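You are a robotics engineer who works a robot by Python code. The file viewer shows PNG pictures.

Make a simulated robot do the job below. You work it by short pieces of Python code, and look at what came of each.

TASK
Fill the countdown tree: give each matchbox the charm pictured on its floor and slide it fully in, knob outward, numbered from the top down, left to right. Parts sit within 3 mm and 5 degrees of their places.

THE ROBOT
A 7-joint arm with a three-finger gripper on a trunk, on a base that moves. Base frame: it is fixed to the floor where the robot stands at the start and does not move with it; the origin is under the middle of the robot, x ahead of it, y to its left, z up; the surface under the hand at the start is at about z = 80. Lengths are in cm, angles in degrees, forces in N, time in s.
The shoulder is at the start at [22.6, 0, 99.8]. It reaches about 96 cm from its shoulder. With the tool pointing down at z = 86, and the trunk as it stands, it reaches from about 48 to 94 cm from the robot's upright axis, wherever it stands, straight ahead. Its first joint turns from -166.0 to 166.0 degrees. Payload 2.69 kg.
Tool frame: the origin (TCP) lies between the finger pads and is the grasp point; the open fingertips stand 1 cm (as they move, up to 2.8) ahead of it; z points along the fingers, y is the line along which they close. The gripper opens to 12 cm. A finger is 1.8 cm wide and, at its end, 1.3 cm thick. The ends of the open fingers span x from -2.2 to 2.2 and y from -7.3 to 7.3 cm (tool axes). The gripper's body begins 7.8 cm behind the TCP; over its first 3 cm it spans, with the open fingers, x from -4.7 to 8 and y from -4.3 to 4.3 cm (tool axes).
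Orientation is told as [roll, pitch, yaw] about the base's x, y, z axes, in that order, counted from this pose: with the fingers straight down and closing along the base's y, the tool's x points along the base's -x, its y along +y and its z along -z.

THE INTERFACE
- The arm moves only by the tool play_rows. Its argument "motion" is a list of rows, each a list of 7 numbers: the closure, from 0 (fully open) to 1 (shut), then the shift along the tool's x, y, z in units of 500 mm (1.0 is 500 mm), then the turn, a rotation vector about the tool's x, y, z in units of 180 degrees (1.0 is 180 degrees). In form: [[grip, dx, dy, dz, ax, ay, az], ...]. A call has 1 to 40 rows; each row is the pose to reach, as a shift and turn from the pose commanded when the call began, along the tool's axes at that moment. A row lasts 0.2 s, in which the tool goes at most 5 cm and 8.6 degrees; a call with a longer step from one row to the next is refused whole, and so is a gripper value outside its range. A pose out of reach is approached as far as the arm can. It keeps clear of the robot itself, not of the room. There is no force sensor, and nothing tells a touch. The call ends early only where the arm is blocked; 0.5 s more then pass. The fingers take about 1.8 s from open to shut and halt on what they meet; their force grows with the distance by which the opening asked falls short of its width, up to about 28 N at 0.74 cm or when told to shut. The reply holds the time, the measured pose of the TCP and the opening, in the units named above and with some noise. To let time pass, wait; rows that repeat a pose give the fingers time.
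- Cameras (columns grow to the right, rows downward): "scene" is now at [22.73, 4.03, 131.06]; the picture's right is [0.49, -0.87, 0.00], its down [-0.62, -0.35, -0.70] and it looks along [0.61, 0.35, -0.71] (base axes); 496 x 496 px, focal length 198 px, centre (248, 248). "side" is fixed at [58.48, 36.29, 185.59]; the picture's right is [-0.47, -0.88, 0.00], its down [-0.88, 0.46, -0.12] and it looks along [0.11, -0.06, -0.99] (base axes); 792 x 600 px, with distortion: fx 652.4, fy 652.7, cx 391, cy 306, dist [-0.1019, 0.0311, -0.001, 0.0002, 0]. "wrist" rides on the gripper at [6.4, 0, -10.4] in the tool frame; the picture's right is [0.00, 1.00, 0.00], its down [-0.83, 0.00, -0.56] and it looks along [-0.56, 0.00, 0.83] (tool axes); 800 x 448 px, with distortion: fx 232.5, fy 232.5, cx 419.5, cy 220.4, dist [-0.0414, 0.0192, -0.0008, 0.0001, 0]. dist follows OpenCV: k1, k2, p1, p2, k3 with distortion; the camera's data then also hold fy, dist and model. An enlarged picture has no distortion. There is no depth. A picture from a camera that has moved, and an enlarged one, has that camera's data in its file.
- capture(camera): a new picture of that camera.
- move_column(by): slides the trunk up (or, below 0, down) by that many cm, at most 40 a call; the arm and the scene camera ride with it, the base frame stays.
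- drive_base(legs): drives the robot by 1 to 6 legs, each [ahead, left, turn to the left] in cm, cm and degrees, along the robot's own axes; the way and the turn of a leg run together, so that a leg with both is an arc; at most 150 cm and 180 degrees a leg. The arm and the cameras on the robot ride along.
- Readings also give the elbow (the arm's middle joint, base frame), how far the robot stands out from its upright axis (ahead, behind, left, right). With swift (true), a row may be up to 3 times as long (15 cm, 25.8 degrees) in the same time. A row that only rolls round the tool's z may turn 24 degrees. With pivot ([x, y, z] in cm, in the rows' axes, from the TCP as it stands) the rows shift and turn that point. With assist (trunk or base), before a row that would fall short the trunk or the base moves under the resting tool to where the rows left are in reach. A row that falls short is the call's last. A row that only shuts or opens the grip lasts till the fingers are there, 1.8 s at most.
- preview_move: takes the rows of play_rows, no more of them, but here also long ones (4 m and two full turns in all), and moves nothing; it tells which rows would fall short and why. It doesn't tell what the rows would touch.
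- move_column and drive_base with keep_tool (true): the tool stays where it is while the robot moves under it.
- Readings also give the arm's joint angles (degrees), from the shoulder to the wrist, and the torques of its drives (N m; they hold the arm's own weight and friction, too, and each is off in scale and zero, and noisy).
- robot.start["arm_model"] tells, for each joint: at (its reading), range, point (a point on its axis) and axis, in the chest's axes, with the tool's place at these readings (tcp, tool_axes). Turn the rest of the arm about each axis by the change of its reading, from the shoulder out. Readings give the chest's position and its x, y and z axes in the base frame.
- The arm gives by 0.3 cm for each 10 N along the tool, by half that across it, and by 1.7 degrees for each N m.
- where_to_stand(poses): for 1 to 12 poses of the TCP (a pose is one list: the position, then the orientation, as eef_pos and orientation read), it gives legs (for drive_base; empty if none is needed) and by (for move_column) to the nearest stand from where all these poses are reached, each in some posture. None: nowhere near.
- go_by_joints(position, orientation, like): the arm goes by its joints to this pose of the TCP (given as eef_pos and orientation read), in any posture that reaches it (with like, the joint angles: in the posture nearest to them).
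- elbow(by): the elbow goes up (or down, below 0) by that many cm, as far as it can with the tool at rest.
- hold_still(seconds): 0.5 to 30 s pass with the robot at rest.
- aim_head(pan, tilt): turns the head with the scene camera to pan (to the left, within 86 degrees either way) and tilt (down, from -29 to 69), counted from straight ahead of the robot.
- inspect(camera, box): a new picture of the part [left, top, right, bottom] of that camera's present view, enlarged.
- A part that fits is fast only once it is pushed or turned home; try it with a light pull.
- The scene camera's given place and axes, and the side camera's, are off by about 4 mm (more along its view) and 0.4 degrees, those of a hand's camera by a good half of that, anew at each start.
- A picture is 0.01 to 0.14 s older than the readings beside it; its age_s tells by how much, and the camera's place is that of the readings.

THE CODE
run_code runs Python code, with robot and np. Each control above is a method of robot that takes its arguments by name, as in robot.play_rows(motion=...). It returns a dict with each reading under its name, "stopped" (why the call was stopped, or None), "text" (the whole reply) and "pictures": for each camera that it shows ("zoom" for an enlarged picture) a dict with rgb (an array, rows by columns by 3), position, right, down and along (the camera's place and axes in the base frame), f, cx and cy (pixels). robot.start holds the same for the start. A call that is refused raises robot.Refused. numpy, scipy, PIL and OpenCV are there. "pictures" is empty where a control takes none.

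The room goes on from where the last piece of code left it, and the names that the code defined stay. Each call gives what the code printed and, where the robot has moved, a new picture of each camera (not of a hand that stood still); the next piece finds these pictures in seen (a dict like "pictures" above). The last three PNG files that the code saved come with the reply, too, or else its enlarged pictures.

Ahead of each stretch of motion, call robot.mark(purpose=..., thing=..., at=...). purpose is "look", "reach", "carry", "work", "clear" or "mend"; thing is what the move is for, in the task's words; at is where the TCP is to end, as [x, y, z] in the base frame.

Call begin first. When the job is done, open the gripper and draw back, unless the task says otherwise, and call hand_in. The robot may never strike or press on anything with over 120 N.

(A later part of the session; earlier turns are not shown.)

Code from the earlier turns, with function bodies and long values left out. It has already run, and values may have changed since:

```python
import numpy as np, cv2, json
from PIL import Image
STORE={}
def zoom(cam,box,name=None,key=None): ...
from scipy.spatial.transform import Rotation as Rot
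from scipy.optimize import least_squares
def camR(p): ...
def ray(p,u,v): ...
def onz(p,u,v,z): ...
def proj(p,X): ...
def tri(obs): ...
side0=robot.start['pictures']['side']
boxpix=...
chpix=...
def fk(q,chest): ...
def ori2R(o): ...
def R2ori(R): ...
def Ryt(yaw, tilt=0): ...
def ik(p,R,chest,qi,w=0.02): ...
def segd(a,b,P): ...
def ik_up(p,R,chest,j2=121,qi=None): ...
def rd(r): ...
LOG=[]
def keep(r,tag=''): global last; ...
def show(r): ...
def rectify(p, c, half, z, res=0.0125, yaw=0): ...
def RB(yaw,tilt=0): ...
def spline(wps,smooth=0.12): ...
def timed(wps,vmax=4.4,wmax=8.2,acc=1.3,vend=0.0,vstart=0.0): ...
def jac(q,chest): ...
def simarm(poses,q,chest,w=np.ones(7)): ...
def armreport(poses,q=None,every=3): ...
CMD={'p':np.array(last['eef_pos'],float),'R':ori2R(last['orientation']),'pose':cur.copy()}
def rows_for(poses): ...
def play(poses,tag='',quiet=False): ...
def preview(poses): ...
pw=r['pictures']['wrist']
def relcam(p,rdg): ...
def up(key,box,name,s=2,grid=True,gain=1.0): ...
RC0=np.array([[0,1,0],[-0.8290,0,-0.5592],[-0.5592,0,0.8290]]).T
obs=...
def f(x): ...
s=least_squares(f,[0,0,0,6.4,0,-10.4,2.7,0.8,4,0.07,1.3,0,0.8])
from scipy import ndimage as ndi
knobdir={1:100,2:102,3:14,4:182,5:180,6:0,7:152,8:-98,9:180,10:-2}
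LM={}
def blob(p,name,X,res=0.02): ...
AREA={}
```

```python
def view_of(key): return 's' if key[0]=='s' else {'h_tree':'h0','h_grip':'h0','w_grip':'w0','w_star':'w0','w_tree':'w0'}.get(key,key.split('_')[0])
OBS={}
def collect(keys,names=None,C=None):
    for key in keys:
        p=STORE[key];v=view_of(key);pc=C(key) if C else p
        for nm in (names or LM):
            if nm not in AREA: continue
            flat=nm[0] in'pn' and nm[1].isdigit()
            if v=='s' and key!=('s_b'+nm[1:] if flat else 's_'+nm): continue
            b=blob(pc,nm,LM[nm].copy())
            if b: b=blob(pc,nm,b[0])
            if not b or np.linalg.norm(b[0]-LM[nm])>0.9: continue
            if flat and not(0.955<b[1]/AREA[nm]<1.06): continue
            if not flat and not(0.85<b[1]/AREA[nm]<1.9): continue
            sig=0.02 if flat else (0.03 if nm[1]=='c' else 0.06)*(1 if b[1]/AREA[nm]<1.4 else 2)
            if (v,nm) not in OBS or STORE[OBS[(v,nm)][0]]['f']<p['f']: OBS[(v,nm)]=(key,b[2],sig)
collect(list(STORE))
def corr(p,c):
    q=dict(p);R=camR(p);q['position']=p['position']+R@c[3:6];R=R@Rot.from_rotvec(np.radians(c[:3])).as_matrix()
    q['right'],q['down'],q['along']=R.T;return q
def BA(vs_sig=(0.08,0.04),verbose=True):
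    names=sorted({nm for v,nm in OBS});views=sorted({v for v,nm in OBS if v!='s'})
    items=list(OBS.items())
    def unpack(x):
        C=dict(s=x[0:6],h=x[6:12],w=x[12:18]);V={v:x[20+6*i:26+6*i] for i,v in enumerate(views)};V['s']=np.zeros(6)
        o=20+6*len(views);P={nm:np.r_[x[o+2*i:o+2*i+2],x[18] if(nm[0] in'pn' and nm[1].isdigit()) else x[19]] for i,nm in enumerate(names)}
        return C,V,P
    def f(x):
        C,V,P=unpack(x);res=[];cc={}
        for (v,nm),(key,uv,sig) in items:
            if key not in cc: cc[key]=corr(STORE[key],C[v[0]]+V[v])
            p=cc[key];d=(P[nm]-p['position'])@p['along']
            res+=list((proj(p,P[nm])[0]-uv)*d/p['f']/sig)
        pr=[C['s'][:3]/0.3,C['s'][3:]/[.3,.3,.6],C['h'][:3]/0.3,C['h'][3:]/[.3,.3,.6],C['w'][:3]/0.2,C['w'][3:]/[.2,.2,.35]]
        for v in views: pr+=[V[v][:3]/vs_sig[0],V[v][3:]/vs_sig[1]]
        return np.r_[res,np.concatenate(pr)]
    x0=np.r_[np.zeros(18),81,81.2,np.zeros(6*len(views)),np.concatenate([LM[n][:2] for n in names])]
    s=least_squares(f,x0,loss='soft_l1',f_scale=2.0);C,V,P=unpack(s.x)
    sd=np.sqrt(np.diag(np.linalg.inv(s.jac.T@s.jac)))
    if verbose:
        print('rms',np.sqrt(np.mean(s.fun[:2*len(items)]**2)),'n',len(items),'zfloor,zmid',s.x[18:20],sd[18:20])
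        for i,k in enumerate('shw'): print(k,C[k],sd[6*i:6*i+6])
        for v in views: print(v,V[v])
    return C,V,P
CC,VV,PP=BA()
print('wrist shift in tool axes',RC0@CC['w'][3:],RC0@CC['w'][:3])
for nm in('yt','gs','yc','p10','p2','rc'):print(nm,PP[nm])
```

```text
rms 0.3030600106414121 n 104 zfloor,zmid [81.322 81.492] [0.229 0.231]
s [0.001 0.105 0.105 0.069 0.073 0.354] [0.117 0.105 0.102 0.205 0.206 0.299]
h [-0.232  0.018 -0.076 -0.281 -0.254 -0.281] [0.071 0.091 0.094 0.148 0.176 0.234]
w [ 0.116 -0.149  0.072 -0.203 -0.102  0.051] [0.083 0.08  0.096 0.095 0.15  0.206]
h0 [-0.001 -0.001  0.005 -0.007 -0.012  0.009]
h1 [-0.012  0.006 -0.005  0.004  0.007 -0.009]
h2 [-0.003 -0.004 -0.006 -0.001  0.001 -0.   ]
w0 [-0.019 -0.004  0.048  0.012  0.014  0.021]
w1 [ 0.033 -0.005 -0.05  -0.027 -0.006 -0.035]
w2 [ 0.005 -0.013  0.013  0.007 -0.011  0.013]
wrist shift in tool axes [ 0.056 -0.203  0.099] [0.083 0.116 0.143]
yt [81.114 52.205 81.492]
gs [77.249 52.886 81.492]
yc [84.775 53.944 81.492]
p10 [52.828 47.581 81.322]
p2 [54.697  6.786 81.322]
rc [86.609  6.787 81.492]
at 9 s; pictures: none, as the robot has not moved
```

```python
def C_(key):
    v=view_of(key);return corr(STORE[key],CC[v[0]]+VV.get(v,np.zeros(6)))
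pc=C_('w2_f');Rc=Rot.from_rotvec(np.radians([-0.132,-0.008,-0.163])).as_matrix()@RC0
for nm,a,b in(('A',(270.5,315),(449,38)),('B',(343.5,302),(433,252))):
    X,e=tri([(C_('h2_G'),*a),(pc,*b)])
    print(nm,X,e,'in tool(read)',ori2R(last['orientation']).T@(X-last['eef_pos']),'in finger frame',Rc@camR(pc).T@(X-pc['position'])+[6.618,-0.32,-9.921])
# side view of open fingertips at the start
p=C_('s_g0');im=p['rgb'].copy()
Rt=ori2R(robot.start['orientation']);Pt=np.array(robot.start['eef_pos'])
for x in(-2.2,-0.4,0.4,2.2):
    for y in(6.0,7.3):
        u,v=proj(p,Pt+Rt@[x,y,1.0])[0];cv2.circle(im,(int(u),int(v)),3,(255,0,0),-1)
Image.fromarray(im).save('a.png')
p=C_('h1_G');im=cv2.resize(p['rgb'],None,fx=2,fy=2,interpolation=cv2.INTER_CUBIC)
Rt=ori2R(LOG[2][1]['orientation']);Pt=np.array(LOG[2][1]['eef_pos'])
for x,y in[(2.2,6),(2.2,7.3),(0.9,-6),(0.9,-7.3),(-0.9,-6),(-2.2,6)]:
    u,v=proj(p,Pt+Rt@[x,y,1.0])[0];cv2.circle(im,(int(2*u),int(2*v)),3,(255,0,0),-1)
Image.fromarray(im[500:]).save('b.png')
```

```text
A [82.173 55.091 92.653] [np.float64(0.013537497814611606), np.float64(0.013537497814617624)] in tool(read) [1.973 1.541 2.409] in finger frame [2.098 1.428 2.861]
B [83.805 51.129 92.678] [np.float64(0.005743376082978799), np.float64(0.005743376082989793)] in tool(read) [-2.312  1.541  2.391] in finger frame [-2.186  1.434  2.805]
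at 9 s; pictures: a.png, b.png
```

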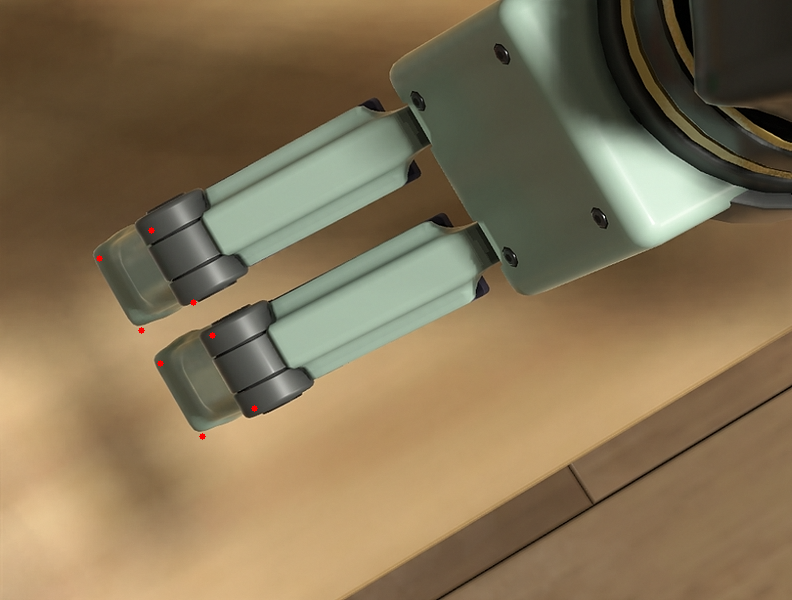

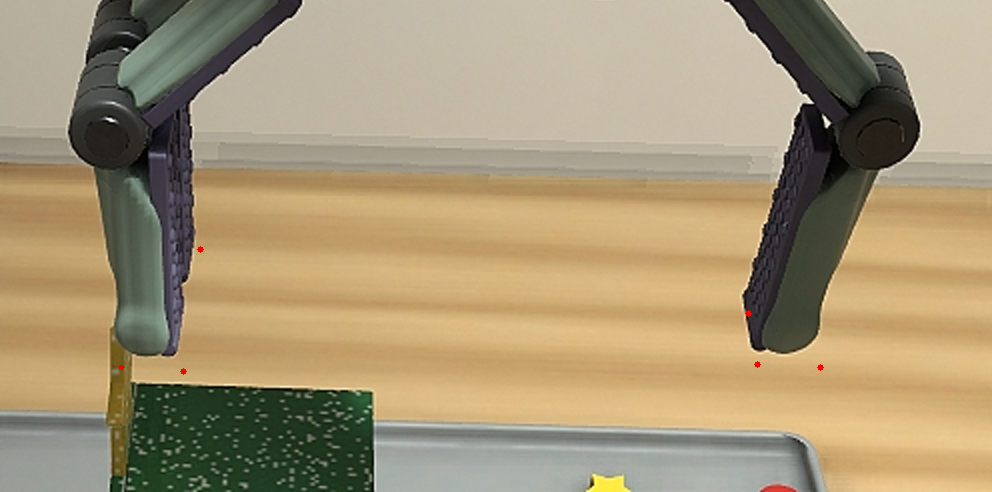

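```python
TC=np.array([6.618,-0.32,-9.921]);RCF=Rc.copy()
WPRI=np.r_[RC0.T@[-0.132,-0.008,-0.163],RC0.T@(TC-[6.4,0,-10.4])]
def BA(vs_sig=(0.08,0.04),verbose=True,wsig=0.07):
    names=sorted({nm for v,nm in OBS});views=sorted({v for v,nm in OBS if v!='s'})
    groups={}
    for (v,nm),(key,uv,sig) in OBS.items(): groups.setdefault(key,[]).append((names.index(nm),uv,sig))
    G=[(key,view_of(key),np.array([g[0] for g in gs]),np.array([g[1] for g in gs]),np.array([g[2] for g in gs])) for key,gs in groups.items()]
    flat=np.array([nm[0] in'pn' and nm[1].isdigit() for nm in names])
    def unpack(x):
        C=dict(s=x[0:6],h=x[6:12],w=x[12:18]);V={v:x[20+6*i:26+6*i] for i,v in enumerate(views)};V['s']=np.zeros(6)
        P=np.c_[x[20+6*len(views):].reshape(-1,2),np.where(flat,x[18],x[19])]
        return C,V,P
    def f(x):
        C,V,P=unpack(x);res=[]
        for key,v,idx,uv,sig in G:
            p=corr(STORE[key],C[v[0]]+V[v]);d=(P[idx]-p['position'])@p['along']
            res.append(((proj(p,P[idx])-uv)*(d/p['f']/sig)[:,None]).ravel())
        pr=[C['s'][:3]/0.3,C['s'][3:]/[.3,.3,.6],C['h'][:3]/0.3,C['h'][3:]/[.3,.3,.6],C['w'][:3]/0.2,(C['w'][3:]-WPRI[3:])/wsig]
        for v in views: pr+=[V[v][:3]/vs_sig[0],V[v][3:]/vs_sig[1]]
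        return np.concatenate(res+pr)
    x0=np.r_[np.zeros(18),81,81.2,np.zeros(6*len(views)),np.concatenate([LM[n][:2] for n in names])]
    s=least_squares(f,x0,loss='soft_l1',f_scale=2.0);C,V,P=unpack(s.x)
    sd=np.sqrt(np.diag(np.linalg.inv(s.jac.T@s.jac)))
    if verbose:
        print('rms',np.sqrt(np.mean(s.fun[:2*len(OBS)]**2)),'n',len(OBS),'zfloor,zmid',s.x[18:20],sd[18:20])
        for i,k in enumerate('shw'): print(k,C[k],sd[6*i:6*i+6])
        for v in views: print(v,V[v])
    return C,V,dict(zip(names,P))
CC,VV,PP=BA()
print('wrist shift in tool axes',RC0@CC['w'][3:],RC0@CC['w'][:3])
def hand(p):
    Rf=camR(p)@RCF.T;return p['position']-Rf@TC,Rf
for key in('w0_f1','w1_a','w2_f'):
    Pf,Rf=hand(C_(key));print(key,Pf,R2ori(Rf))
print(CMD['p'])
# triangle's top corners
for a in((288.5,277),(396.5,220),(392,340)):print(onz(C_('w2_c'),*a,PP['yt'][2]+0.45))
p=C_('s_yt');im,X,Y=rectify(p,PP['yt'],1.65,PP['yt'][2]+0.45)
im2,X,Y=rectify(C_('w2_c'),PP['yt'],1.65,PP['yt'][2]+0.45)
im3,X,Y=rectify(C_('h2_G'),PP['yt'],1.65,PP['yt'][2]+0.45)
Image.fromarray(np.hstack([im,im2,im3])).save('a.png');print(PP['yt'],PP['gs'],PP['yc'])
Image.fromarray(STORE['w2_3']['rgb']).save('b.png');Image.fromarray(STORE['w2_5']['rgb']).save('c.png')
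```

```text
rms 0.3035672583511944 n 104 zfloor,zmid [80.89 81.06] [0.096 0.1  ]
s [-0.045  0.1    0.04   0.129  0.137  0.532] [0.116 0.105 0.083 0.203 0.204 0.139]
h [-0.245 -0.033 -0.114 -0.243  0.096 -0.198] [0.071 0.083 0.085 0.116 0.103 0.113]
w [ 0.088 -0.092  0.035 -0.296 -0.426  0.28 ] [0.08  0.069 0.087 0.059 0.066 0.067]
h0 [-0.004 -0.017  0.01  -0.012 -0.006  0.004]
h1 [-0.009  0.012 -0.013  0.007  0.007 -0.005]
h2 [-0.003  0.003 -0.005  0.     0.001 -0.   ]
w0 [-0.025 -0.015  0.046  0.008  0.017  0.028]
w1 [ 0.039  0.02  -0.046 -0.01  -0.005 -0.053]
w2 [-0.    -0.019  0.005  0.009 -0.004  0.02 ]
wrist shift in tool axes [ 0.197 -0.296  0.471] [0.057 0.088 0.08 ]
w0_f1 [ 57.367  -1.967 107.281] [-0.1    0.198 -0.008]
w1_a [ 59.416  23.183 110.791] [-0.229  0.238 -0.001]
w2_f [81.526 52.674 95.127] [  0.2     0.378 -67.625]
[81.3 52.5 95. ]
[79.825 51.81  81.51 ]
[81.166 53.385 81.51 ]
[81.881 51.476 81.51 ]
[81.006 52.27  81.06 ] [77.132 52.948 81.06 ] [84.674 54.016 81.06 ]
at 9 s; pictures: a.png, b.png, c.png
```

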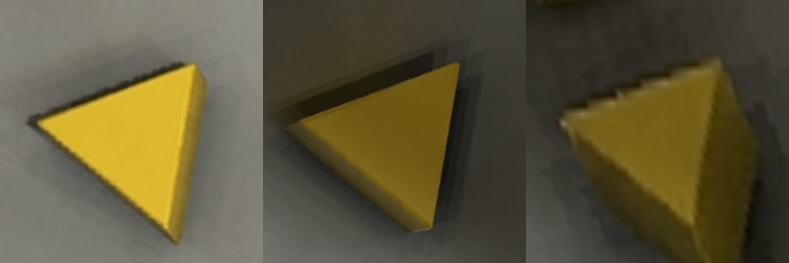

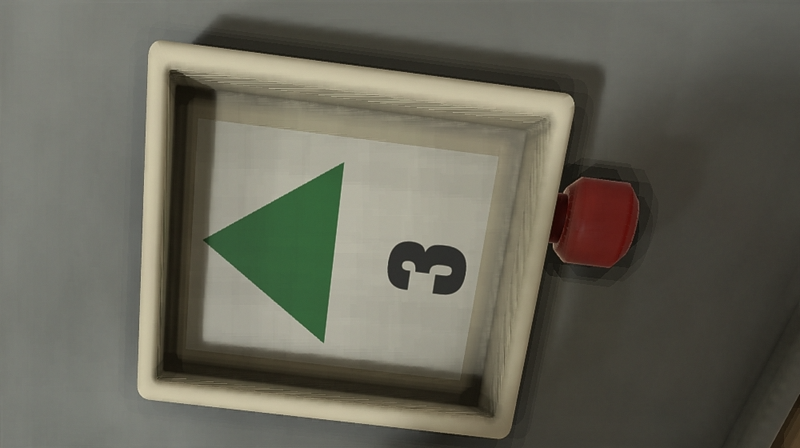

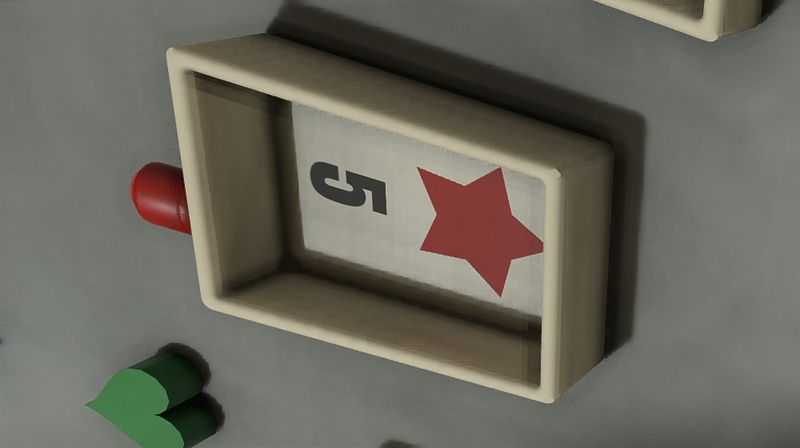

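```python
import itertools
def Rz(a): return Rot.from_euler('z',a,degrees=True).as_matrix()
def samp(img,uv): return ndi.map_coordinates(img,[uv[...,1],uv[...,0]],order=1,mode='constant',cval=np.nan)
def cream(p):
    im=p['rgb'].astype(float);return cv2.GaussianBlur(im[...,0]-im[...,2],(0,0),0.8)
# box frame: x toward the knob, z up, origin at the middle of the bottom
def box_edges(dims):
    L,Wd,Hh,r=dims;h=np.array([L/2-r,Wd/2-r,Hh/2-r]);E=[]
    for ax in range(3):
        a,b=[i for i in range(3) if i!=ax]
        for sa,sb in itertools.product((1,-1),(1,-1)):
            na=np.eye(3)[a]*sa;nb=np.eye(3)[b]*sb;m=na*h+nb*h+[0,0,Hh/2]
            E.append((m,np.eye(3)[ax]*h[ax],na,nb))
    return E
def sil_points(p,P,R,dims,rng=0.25,ts=(-0.65,-0.22,0.22,0.65),mask=None,thr=6):
    ch=cream(p);out=[];im=p['rgb'].astype(float);sat=(im.max(2)-im.min(2))/(im.max(2)+1)
    for i,(m,e,na,nb) in enumerate(box_edges(dims)):
        m,e,na,nb=P+R@m,R@e,R@na,R@nb;v=m-p['position']
        if (v@na)*(v@nb)>=0: continue
        for t in ts:
            c=m+t*e;n=np.cross(e,c-p['position']);n/=np.linalg.norm(n)
            if n@(na+nb)<0:n=-n
            ss=np.arange(-rng-0.1,rng+0.1001,0.01);tt=np.linspace(-0.18,0.18,15)
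            X=c+n*(dims[3]+ss)[:,None,None]+e*tt[None,:,None]
            uv=proj(p,X.reshape(-1,3)).reshape(len(ss),len(tt),2)
            pr=samp(ch,uv).mean(1)
            if np.isnan(pr).any() or np.nanmax(samp(sat,uv).mean(1))>0.42 or samp(sat,uv).max()>0.55: continue
            g=-np.gradient(ndi.gaussian_filter1d(pr,2.0));k=10+np.argmax(g[10:-10])
            if pr[k-8]-pr[k+8]<thr: continue
            w=np.maximum(g[k-4:k+5]-0.5*g[k],0);s0=(ss[k-4:k+5]*w).sum()/w.sum()
            out.append((i,proj(p,c+n*(dims[3]+s0))[0]))
    return out
def sil_res(p,pts,P,R,dims):
    E=box_edges(dims);res=[]
    for i,uv in pts:
        m,e,na,nb=E[i];o,d=ray(p,*uv);n=np.cross(R@e,d);n/=np.linalg.norm(n)
        if n@(R@(na+nb))<0:n=-n
        res.append((o-(P+R@m))@n-dims[3])
    return np.array(res)
BOX={}
for k in boxpix:
    d=PP[f'n{k}']-PP[f'p{k}'];u,v=boxpix[k]
    c=onz(corr(side0,CC['s']),u,v,83.1);BOX[k]=np.array([c[0],c[1],np.degrees(np.arctan2(d[1],d[0]))])
DIM=np.array([6.6,4.7,2.5,0.12]);ZM=80.6
bviews={1:['w0_b1','w1_b','h0_R','h1_R'],2:['w0_b2','w1_a','h0_R2','h1_R'],3:['w2_3','h1_L','h0_L'],4:['w2_4','h1_L','w1_f'],5:['w2_5','h1_L','w1_f'],6:['w2_6','h1_T'],7:['h1_L','w1_e'],8:['w0_b98','w1_c','h1_R'],9:['w0_b98','w1_c','h1_R','h0_R'],10:['w1_d','h1_L','w2_10']}
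CP={key:C_(key) for k in bviews for key in bviews[k]+[f's_b{k}']}
for it,rng in enumerate((0.35,0.2,0.12)):
    D=[(k,key,sil_points(CP[key],np.r_[BOX[k][:2],ZM],Rz(BOX[k][2]),DIM,rng)) for k in BOX for key in bviews[k]+[f's_b{k}']]
    def f(x):
        return np.concatenate([sil_res(CP[key],pts,np.r_[x[2+3*k:4+3*k],x[4]],Rz(x[4+3*k]),x[:4])/(0.04 if key[0]=='h' else 0.02) for k,key,pts in D]+[[(x[3]-0.12)/0.05]])
    s=least_squares(f,np.r_[DIM,ZM,np.concatenate([BOX[k] for k in range(1,11)])],loss='cauchy')
    DIM=s.x[:4];ZM=s.x[4];BOX={k:s.x[2+3*k:5+3*k] for k in range(1,11)}
    print(DIM,ZM,len(s.fun),np.median(np.abs(s.fun)))
for k in BOX:print(k,BOX[k],np.degrees(np.arctan2(*(PP[f'n{k}']-PP[f'p{k}'])[1::-1])))
def draw(p,segs,s=1,col=(255,0,255)):
    im=cv2.resize(p['rgb'],None,fx=s,fy=s,interpolation=cv2.INTER_CUBIC).copy()
    for a,b in segs:
        uv=(proj(p,np.array([a,b]))+0.5)*s-0.5
        if np.abs(uv).max()<1e4: cv2.line(im,tuple(np.round(uv[0]*16).astype(int).tolist()),tuple(np.round(uv[1]*16).astype(int).tolist()),col,1,cv2.LINE_AA,4)
    return im
def boxsegs(P,R,dims=None):
    d=list(DIM[:3] if dims is None else dims)+[0];return[(P+R@(m-e),P+R@(m+e)) for m,e,_,_ in box_edges(d)]
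for nm,k,key in(('a',3,'w2_3'),('b',5,'w2_5'),('c',10,'s_b10')): Image.fromarray(draw(CP[key],boxsegs(np.r_[BOX[k][:2],ZM],Rz(BOX[k][2])))).save(nm+'.png')
```

```text
[6.577 4.782 2.698 0.201] 80.43358857224189 742 0.31875347310149627
[6.578 4.786 2.698 0.2  ] 80.43342072673906 768 0.2747634766593787
[6.578 4.786 2.7   0.201] 80.43352394717094 779 0.27929416043639826
1 [ 62.971  12.575 102.592] 103.63595464874145
2 [ 54.306   7.492 109.683] 109.78772777270734
3 [80.003 59.264 16.852] 17.181360484383468
4 [  69.079   55.859 -176.317] -175.78949876629392
5 [  67.153   47.913 -175.504] -175.6666729393058
6 [69.129 39.185  2.963] 2.4654089845782026
7 [ 55.206  59.15  155.408] 155.30338519809303
8 [ 80.652  11.716 -97.612] -97.98267788478927
9 [  72.683    9.105 -179.64 ] -179.12467505805344
10 [53.48  47.689  6.275] 7.146941944895205
at 9 s; pictures: a.png, b.png, c.png
```

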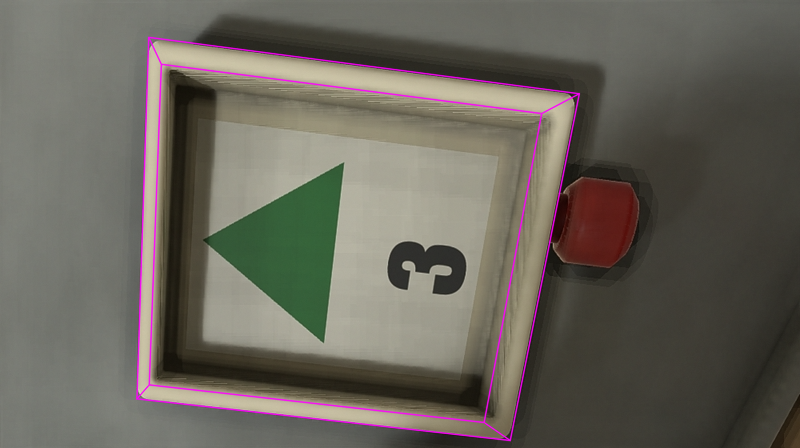

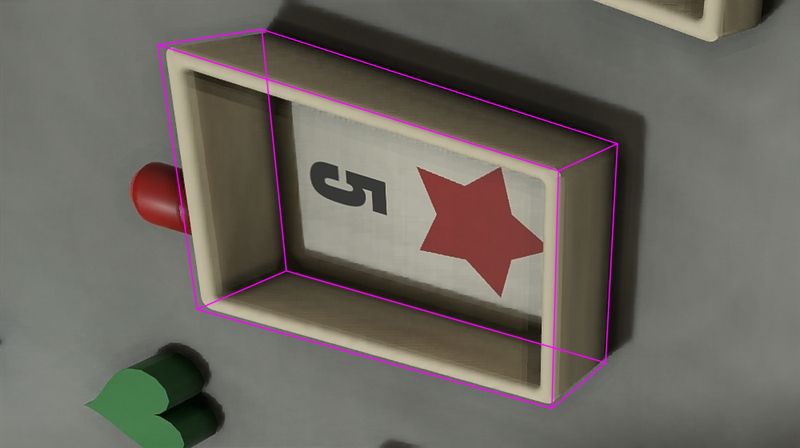

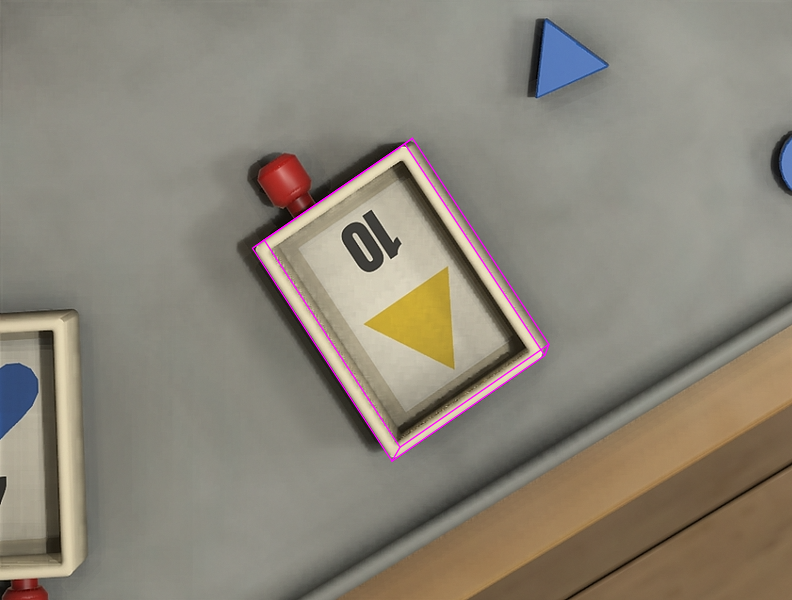

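```python
ZM=80.47
def handnow():
    p=robot.capture(camera='wrist')['pictures']['wrist'];return hand(corr(p,CC['w']))
def offs():
    Pf,Rf=handnow();return Pf-CMD['p'],np.degrees(Rot.from_matrix(Rf@CMD['R'].T).as_rotvec())
print('before',offs())
r=keep(robot.elbow(by=7));show(r)
o,oa=offs();print('after',o,oa)
tgt=np.array([80.67+0.03,52.12-0.09,83.68])-o
ps=timed([CMD['pose'],[*tgt[:2],87.5,-69.5,0,2.8],[*tgt,-69.5,0,2.8]],vmax=3.0,acc=0.9)
Q=armreport(ps,every=20)
```

```text
before (array([0.219, 0.179, 0.145]), array([ 0.431, -0.052, -0.011]))
{'stopped': None, 'clock': 9.8, 'eef_pos': [81.52, 52.96, 94.95], 'orientation': [0.2, 0.0, -67.6], 'opening': 2.87, 'joint angles': [2.7, 121.5, -117.5, 63.2, -49.6, 83.0, -62.3], 'elbow': [56.42, 26.91, 120.42], 'chest position': [14.59, 25.17, 103.04]}
after [0.131 0.35  0.033] [ 0.383  0.096 -0.016]
0 [ 81.2  52.4  94.7 -67.7   0.    2.8] [   3.  122. -118.   64.  -50.   83.  -62.] elbow [ 56.  26. 121.] clr 14.9
7 [ 80.6  51.7  83.6 -69.5   0.    2.8] [   5.  116. -122.   73.  -54.   71.  -56.] elbow [ 58.  25. 117.] clr 8.9
at 10 s; pictures: scene, wrist, side
```

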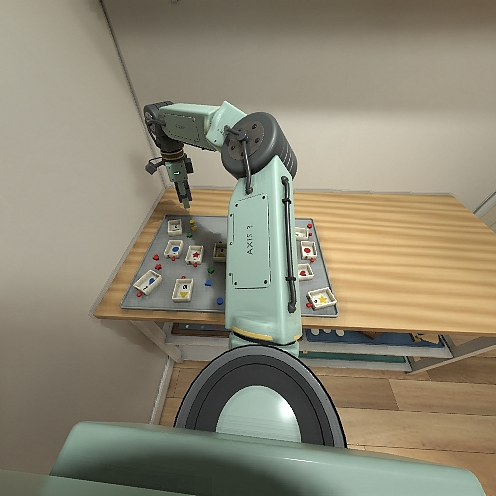

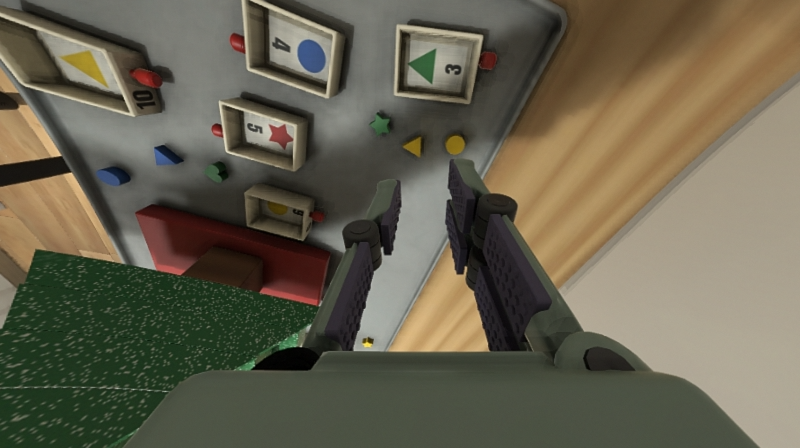

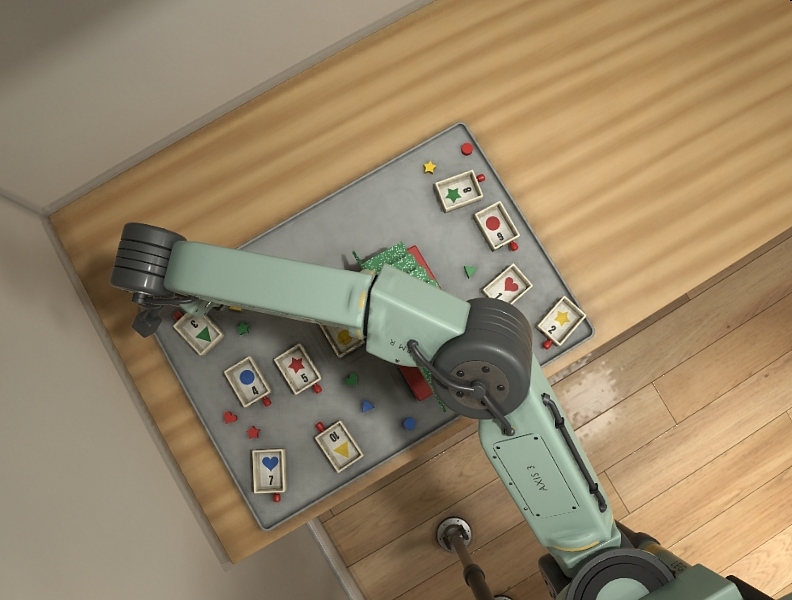

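```python
for nm in PP: LM[nm]=PP[nm].copy()
GONE=set()
NV=[3]
def zoom_at(cam,X,halfcm,key=None,name=None,full=None):
    p=full if full is not None else robot.capture(camera=cam)['pictures'][cam]
    pc=corr(p,CC[{'wrist':'w','scene':'h','side':'s'}[cam]])
    X=np.atleast_2d(X)
    if ((X-pc['position'])@pc['along']).min()<2: return None
    P=np.vstack([X+np.array(d)*halfcm for d in itertools.product((1,-1),(1,-1),(0.5,-0.5))]);uv=proj(pc,P);h,w=p['rgb'].shape[:2]
    c=(uv.min(0)+uv.max(0))/2;sz=np.maximum(uv.max(0)-uv.min(0),[w/6,h/6])
    b=[max(0,c[0]-sz[0]/2),max(0,c[1]-sz[1]/2),min(w,c[0]+sz[0]/2),min(h,c[1]+sz[1]/2)]
    if b[2]-b[0]<15 or b[3]-b[1]<15: return None
    return zoom(cam,[int(round(x)) for x in b],name,key)
def wrist_tiles(names=None,maxn=7):
    v=f'w{NV[0]}';NV[0]+=1
    full=robot.capture(camera='wrist')['pictures']['wrist'];pc=corr(full,CC['w']);keys=[];done=set()
    cand=[nm for nm in (names or LM) if nm not in GONE and (LM[nm]-pc['position'])@pc['along']>4]
    cand=[nm for nm in cand if (lambda u:15<u[0]<785 and 8<u[1]<330)(proj(pc,LM[nm])[0])]
    cand.sort(key=lambda nm:np.linalg.norm(LM[nm]-pc['position']))
    for nm in cand:
        if nm in done or len(keys)>=maxn: continue
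        grp=[m for m in cand if np.linalg.norm(LM[m]-LM[nm])<4.8 and m not in done]
        key=f'{v}_{nm}'
        if zoom_at('wrist',np.array([LM[m] for m in grp]),2.0,key,full=full) is not None: keys.append(key)
        done|=set(grp)
    collect(keys,[nm for nm in cand],C=lambda key:corr(STORE[key],CC['w']))
    return v,full
def locate(v,full,verbose=True):
    items=[(nm,o) for (vv,nm),o in OBS.items() if vv==v]
    def f(x):
        res=[]
        for nm,(key,uv,sig) in items:
            p=corr(STORE[key],CC['w']+x);d=(LM[nm]-p['position'])@p['along'];res+=list((proj(p,LM[nm])[0]-uv)*d/p['f']/sig)
        return np.r_[res,x[:3]/0.12,x[3:]/0.08]
    s=least_squares(f,np.zeros(6),loss='soft_l1',f_scale=2.0);VV[v]=s.x
    Pf,Rf=hand(corr(full,CC['w']+s.x));P0,R0_=hand(corr(full,CC['w']))
    if verbose: print(v,[nm for nm,_ in items],'rms',round(np.sqrt(np.mean(s.fun**2)),2),'\n  hand',Pf,R2ori(Rf),'vs given',Pf-P0,'vs cmd',Pf-CMD['p'],np.degrees(Rot.from_matrix(Rf@CMD['R'].T).as_rotvec()))
    return Pf,Rf
v,full=wrist_tiles();Pf,Rf=locate(v,full)
```

```text
w3 ['p3', 'n3', 'gs', 'yt', 'yc', 'p4', 'n4', 'p5', 'n5', 'n6'] rms 0.49 
  hand [81.514 52.76  95.076] [  0.104   0.279 -67.566] vs given [ 0.083 -0.09   0.043] vs cmd [0.214 0.26  0.076] [0.298 0.01  0.034]
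at 10 s; pictures: 097_zoom.png, 098_zoom.png, 099_zoom.png
```

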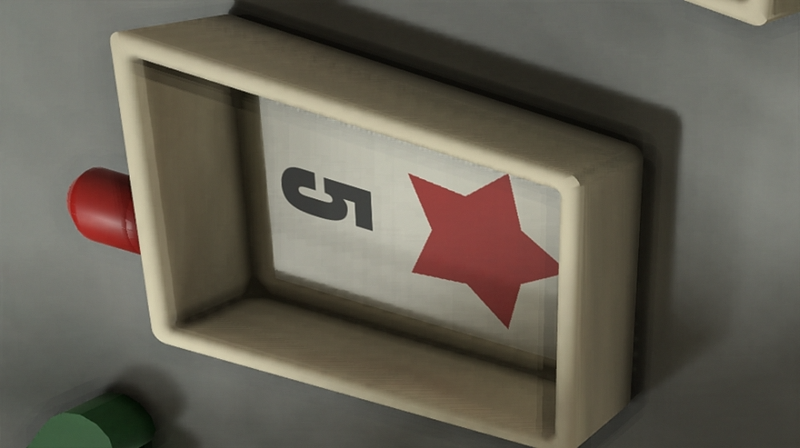

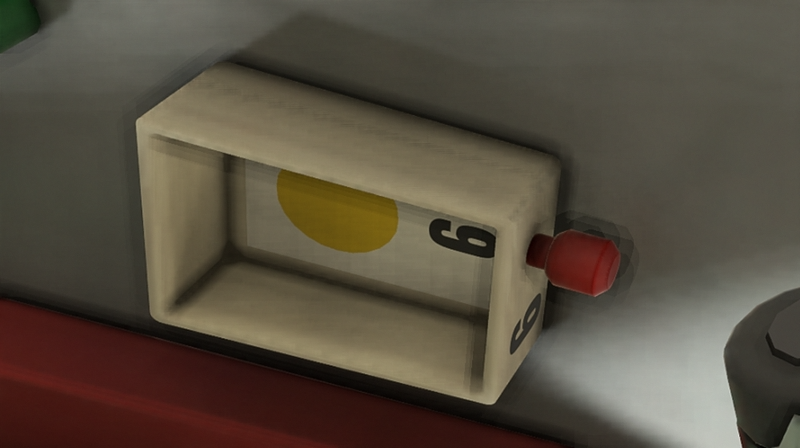

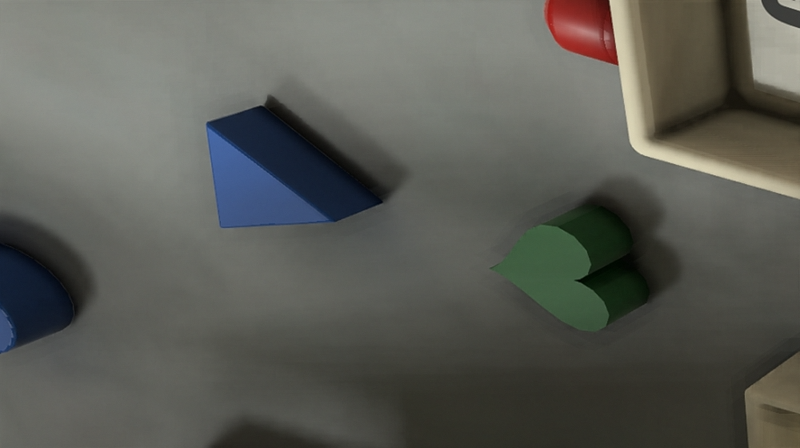

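```python
OFF=np.array([0.21,0.23,0.08])
def go(wps,tag='',pre=None,post=None,dry=False,**kw):
    W=[CMD['pose']]+[np.r_[np.array(w[:3],float)-OFF,w[3:]] for w in wps]
    ps=timed(W,**kw)
    if dry: return ps
    return play(ps,tag)
r=go([[80.70,52.03,87.5,-69.5,0,2.8],[80.70,52.03,83.68,-69.5,0,2.8]],'down yt',vmax=3.0,acc=0.9)
v,full=wrist_tiles(maxn=4);Pf,Rf=locate(v,full)
zoom('wrist',[350,140,500,260],'a.png');
zoom_at('scene',[[80.7,52,82]],3,name='b.png');
```

```text
{'stopped': None, 'clock': 11.8, 'eef_pos': [80.64, 51.79, 83.81], 'orientation': [0.2, -0.1, -69.3], 'opening': 2.87, 'joint angles': [8.6, 108.1, -108.7, 72.7, -66.9, 78.4, -52.0], 'elbow': [59.14, 23.3, 113.31], 'chest position': [14.64, 25.11, 102.98]}
down yt rows 8 err [ 0.15 -0.01  0.21] [-0.023 -0.222  0.2  ] open 2.87
w4 ['p3', 'n3', 'p4', 'n4'] rms 0.62 
  hand [80.6   52.031 83.833] [ -0.015   0.154 -69.236] vs given [ 0.093  0.049 -0.009] vs cmd [0.11  0.231 0.233] [0.139 0.069 0.264]
at 12 s; pictures: scene, wrist, side, a.png, b.png
```

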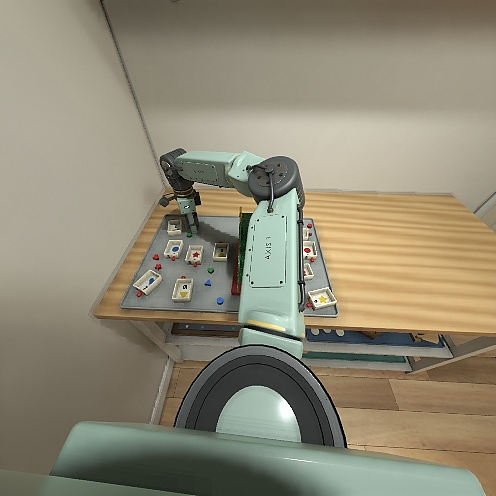

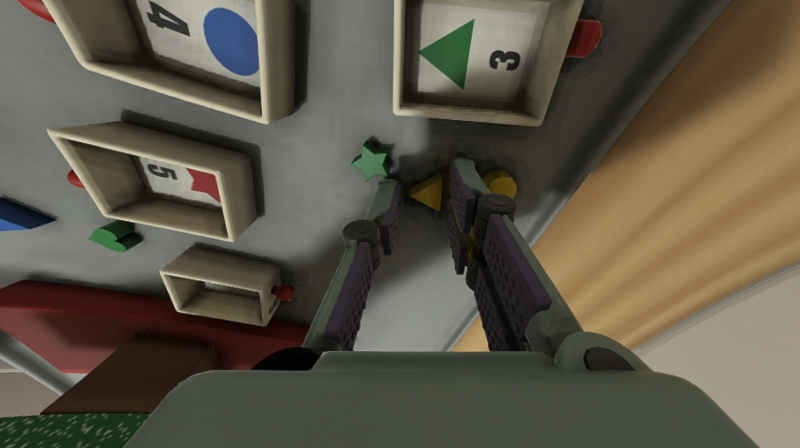

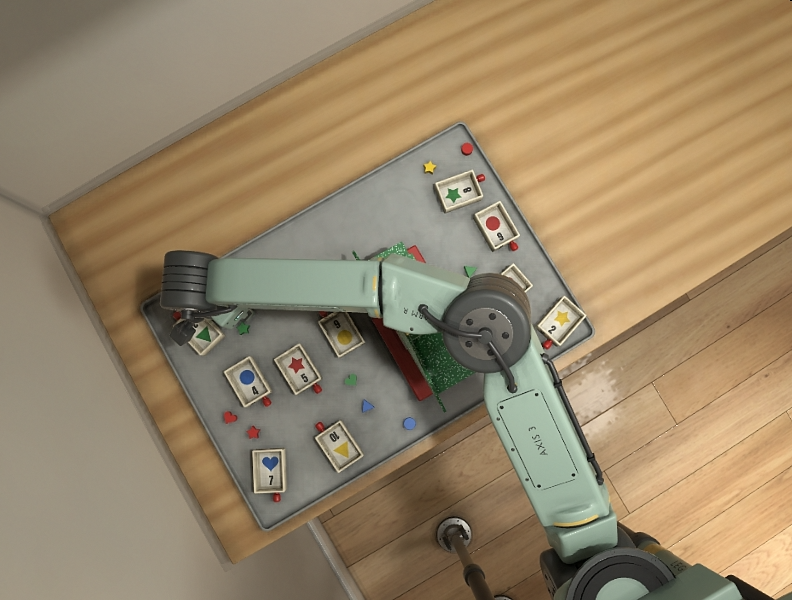

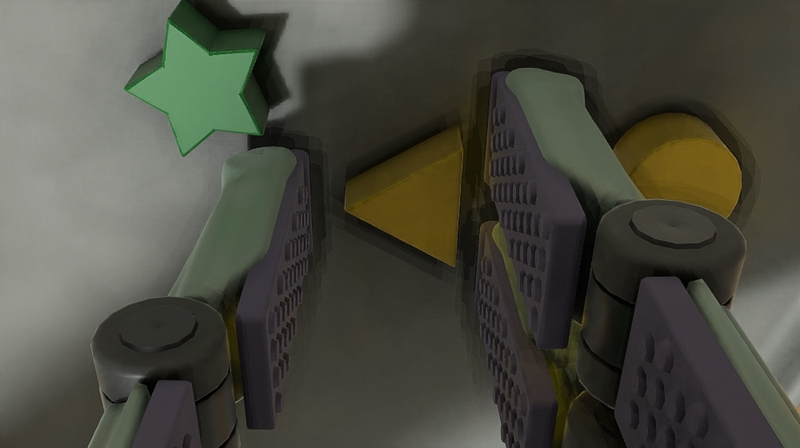

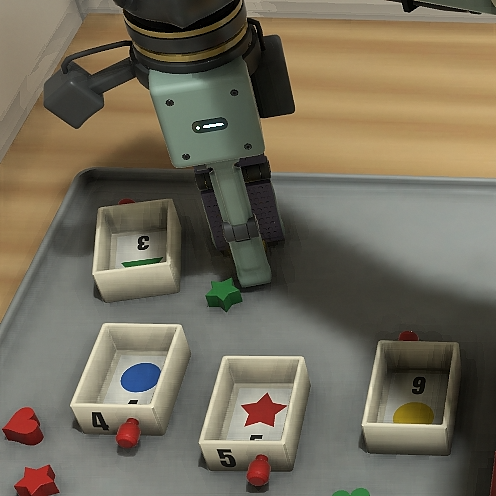

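```python
def grip(op,tag='grip'):
    p=CMD['pose'].copy();p[5]=op;return play([p],tag)
r=grip(1.35)
zoom('wrist',[350,140,500,260],'a.png');
```

```text
{'stopped': None, 'clock': 12.8, 'eef_pos': [80.65, 51.78, 83.81], 'orientation': [0.2, -0.1, -69.3], 'opening': 1.92, 'joint angles': [8.6, 108.1, -108.7, 72.7, -66.9, 78.4, -52.0], 'elbow': [59.14, 23.3, 113.31], 'chest position': [14.64, 25.11, 102.98]}
grip rows 1 err [ 0.16 -0.02  0.21] [-0.023 -0.222  0.2  ] open 1.92
at 13 s; pictures: scene, wrist, side, a.png
```

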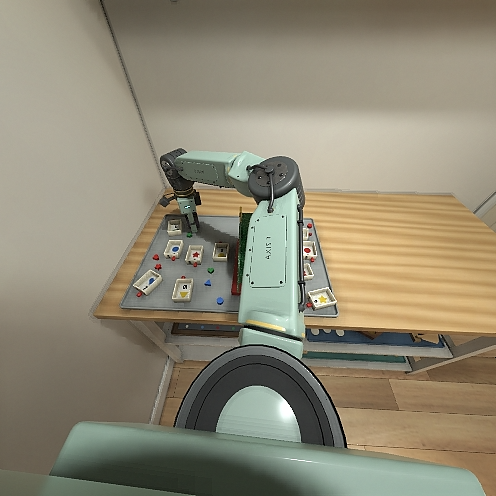

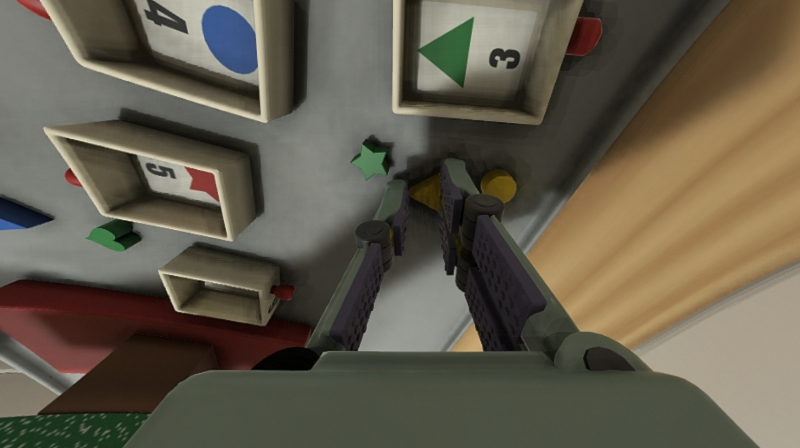

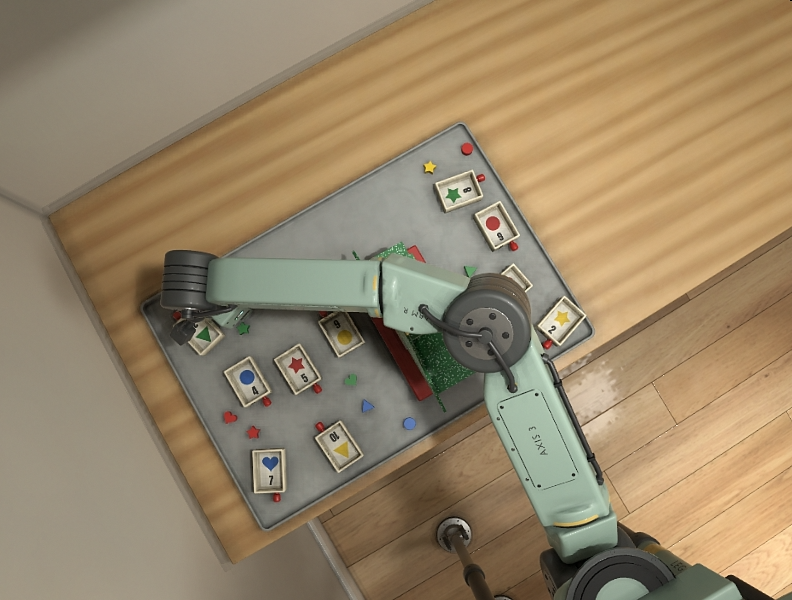

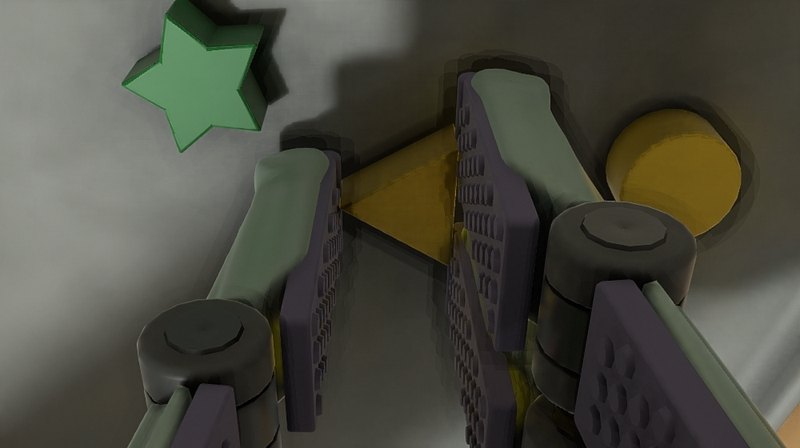

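```python
for nm,key in(('a','s_tA'),('b','s_tB'),('c','w0_t1')): Image.fromarray(STORE[key]['rgb']).save(nm+'.png')
```

```text
at 13 s; pictures: a.png, b.png, c.png
```

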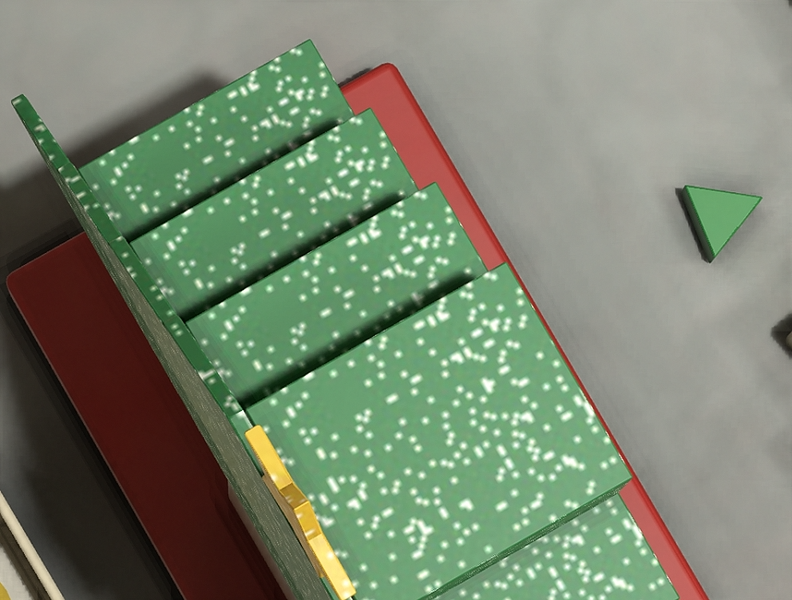

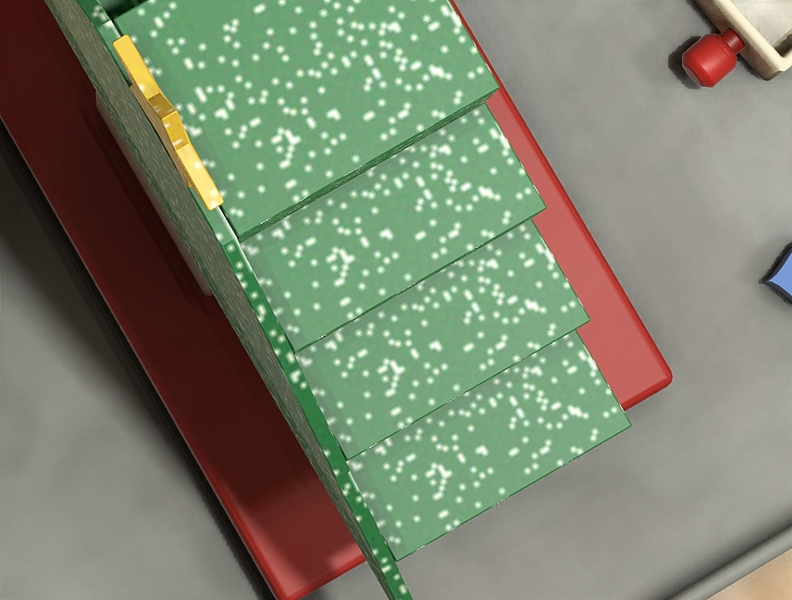

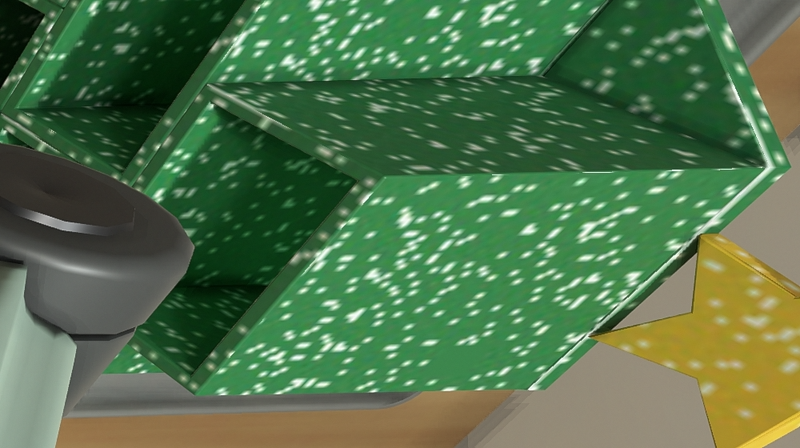

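```python
for nm,key in(('a','w1_t1'),('b','w1_t2'),('c','w1_t3')): Image.fromarray(STORE[key]['rgb']).save(nm+'.png')
```

```text
at 13 s; pictures: a.png, b.png, c.png
```

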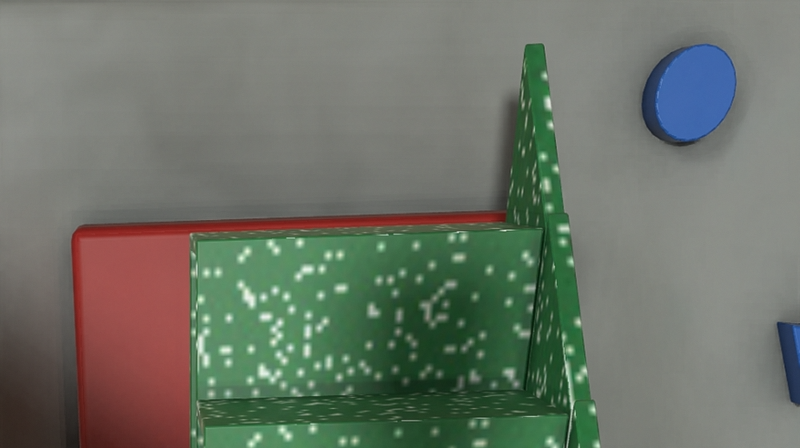

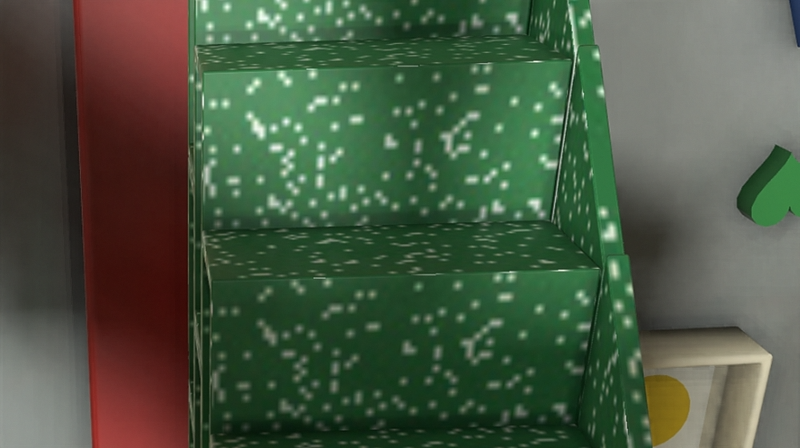

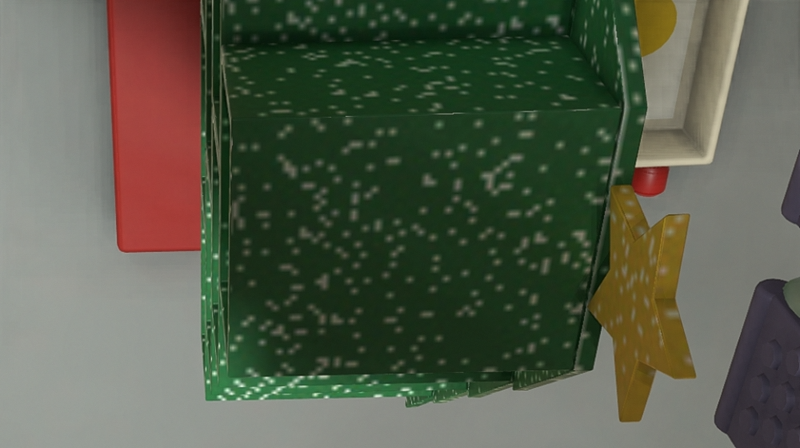

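```python
TOBS=[('s_tA',4,1,1,0,309,39),('s_tA',3,1,1,0,370,108),('s_tA',2,1,1,0,435,182),('s_tA',1,1,1,0,505,263),('s_tA',1,-1,1,0,630,478),
('s_tB',1,-1,1,0,498,88),('s_tB',2,-1,1,0,545,208),('s_tB',3,-1,1,0,589,320),('s_tB',4,-1,1,0,631,425),('s_tB',4,-1,1,1,399,561),('s_tB',3,-1,1,1,347,460),('s_tB',2,-1,1,1,295,353),('s_tB',1,-1,1,1,240,238),
('w0_t4',4,-1,0,0,304,73),('w0_t4',4,-1,1,0,456,97),('w0_t4',3,-1,0,0,374,259),('w0_t4',3,-1,1,0,541,306),('w0_t3',2,-1,0,0,283,111),('w0_t3',2,-1,1,0,471,186),('w0_t3',1,-1,0,0,366,340),
('w0_t1',1,-1,0,0,209,85),('w0_t1',1,-1,1,0,385,177),('w0_t1',1,1,1,0,196,395),('w0_t1',1,-1,1,1,765,168),
('w1_t1',4,-1,1,0,197,240),('w1_t1',4,-1,0,0,191,234),('w1_t1',4,-1,1,1,543,228),('w1_t2',3,-1,1,0,203,73),('w1_t2',3,-1,1,1,571,60),('w1_t2',2,-1,1,0,211,280),('w1_t2',2,-1,1,1,599,268),
('w1_t3',1,-1,1,0,231,119),('w1_t3',1,-1,1,1,620,107),('w1_t3',1,1,1,0,227,375),('h1_T',1,1,1,0,314,33),('h1_T',1,-1,1,0,316,104),('h1_T',4,-1,0,0,298,421),('h1_T',4,-1,1,0,301,380)]
def fit_tree():
    cp={k:C_(k) for k in {o[0] for o in TOBS}}
    def f(x):
        res=[]
        for key,t,sx,top,back,u,v in TOBS:
            X=x[:3]+Rz(x[3])@[sx*t*x[4]/2,back*x[6],(4-t+top)*x[5]];p=cp[key]
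            res+=list((proj(p,X)[0]-[u,v])*((X-p['position'])@p['along'])/p['f'])
        return np.array(res)
    s=least_squares(f,[65.2,24.3,88,2,5.5,3.15,6.7],loss='soft_l1',f_scale=0.03);print(s.x,'rms',np.sqrt(np.mean(s.fun**2)),np.abs(s.fun).max());return s.x
TR=fit_tree()
def T2W(X): return TR[:3]+np.atleast_2d(X)@Rz(TR[3]).T
def W2T(X): return (np.atleast_2d(X)-TR[:3])@Rz(TR[3])
def rect_plane(p,O,ex,ey,w,h,res=0.01):
    U,V=np.meshgrid(np.arange(int(w/res))*res,np.arange(int(h/res))*res)
    X=O+U[...,None]*ex+V[...,None]*ey;uv=proj(p,X.reshape(-1,3)).astype(np.float32).reshape(*U.shape,2)
    return cv2.remap(p['rgb'],uv[...,0],uv[...,1],cv2.INTER_CUBIC)
ex=Rz(TR[3])@[1,0,0];ey=Rz(TR[3])@[0,1,0];ez=np.array([0,0,1.])
a=rect_plane(C_('w0_t4'),T2W([-2*TR[4]-0.5,0,TR[5]+0.5])[0],ex,-ez,8,4.2)
b=rect_plane(C_('w0_t3'),T2W([-TR[4]-0.5,0,3*TR[5]+0.5])[0],ex,-ez,8,4.2)
Image.fromarray(np.vstack([a,b])).save('a.png')
```

```text
[64.979 24.596 87.743  1.897  5.464  3.274  6.527] rms 0.03647505627971166 0.1830640508132076
at 13 s; pictures: a.png
```

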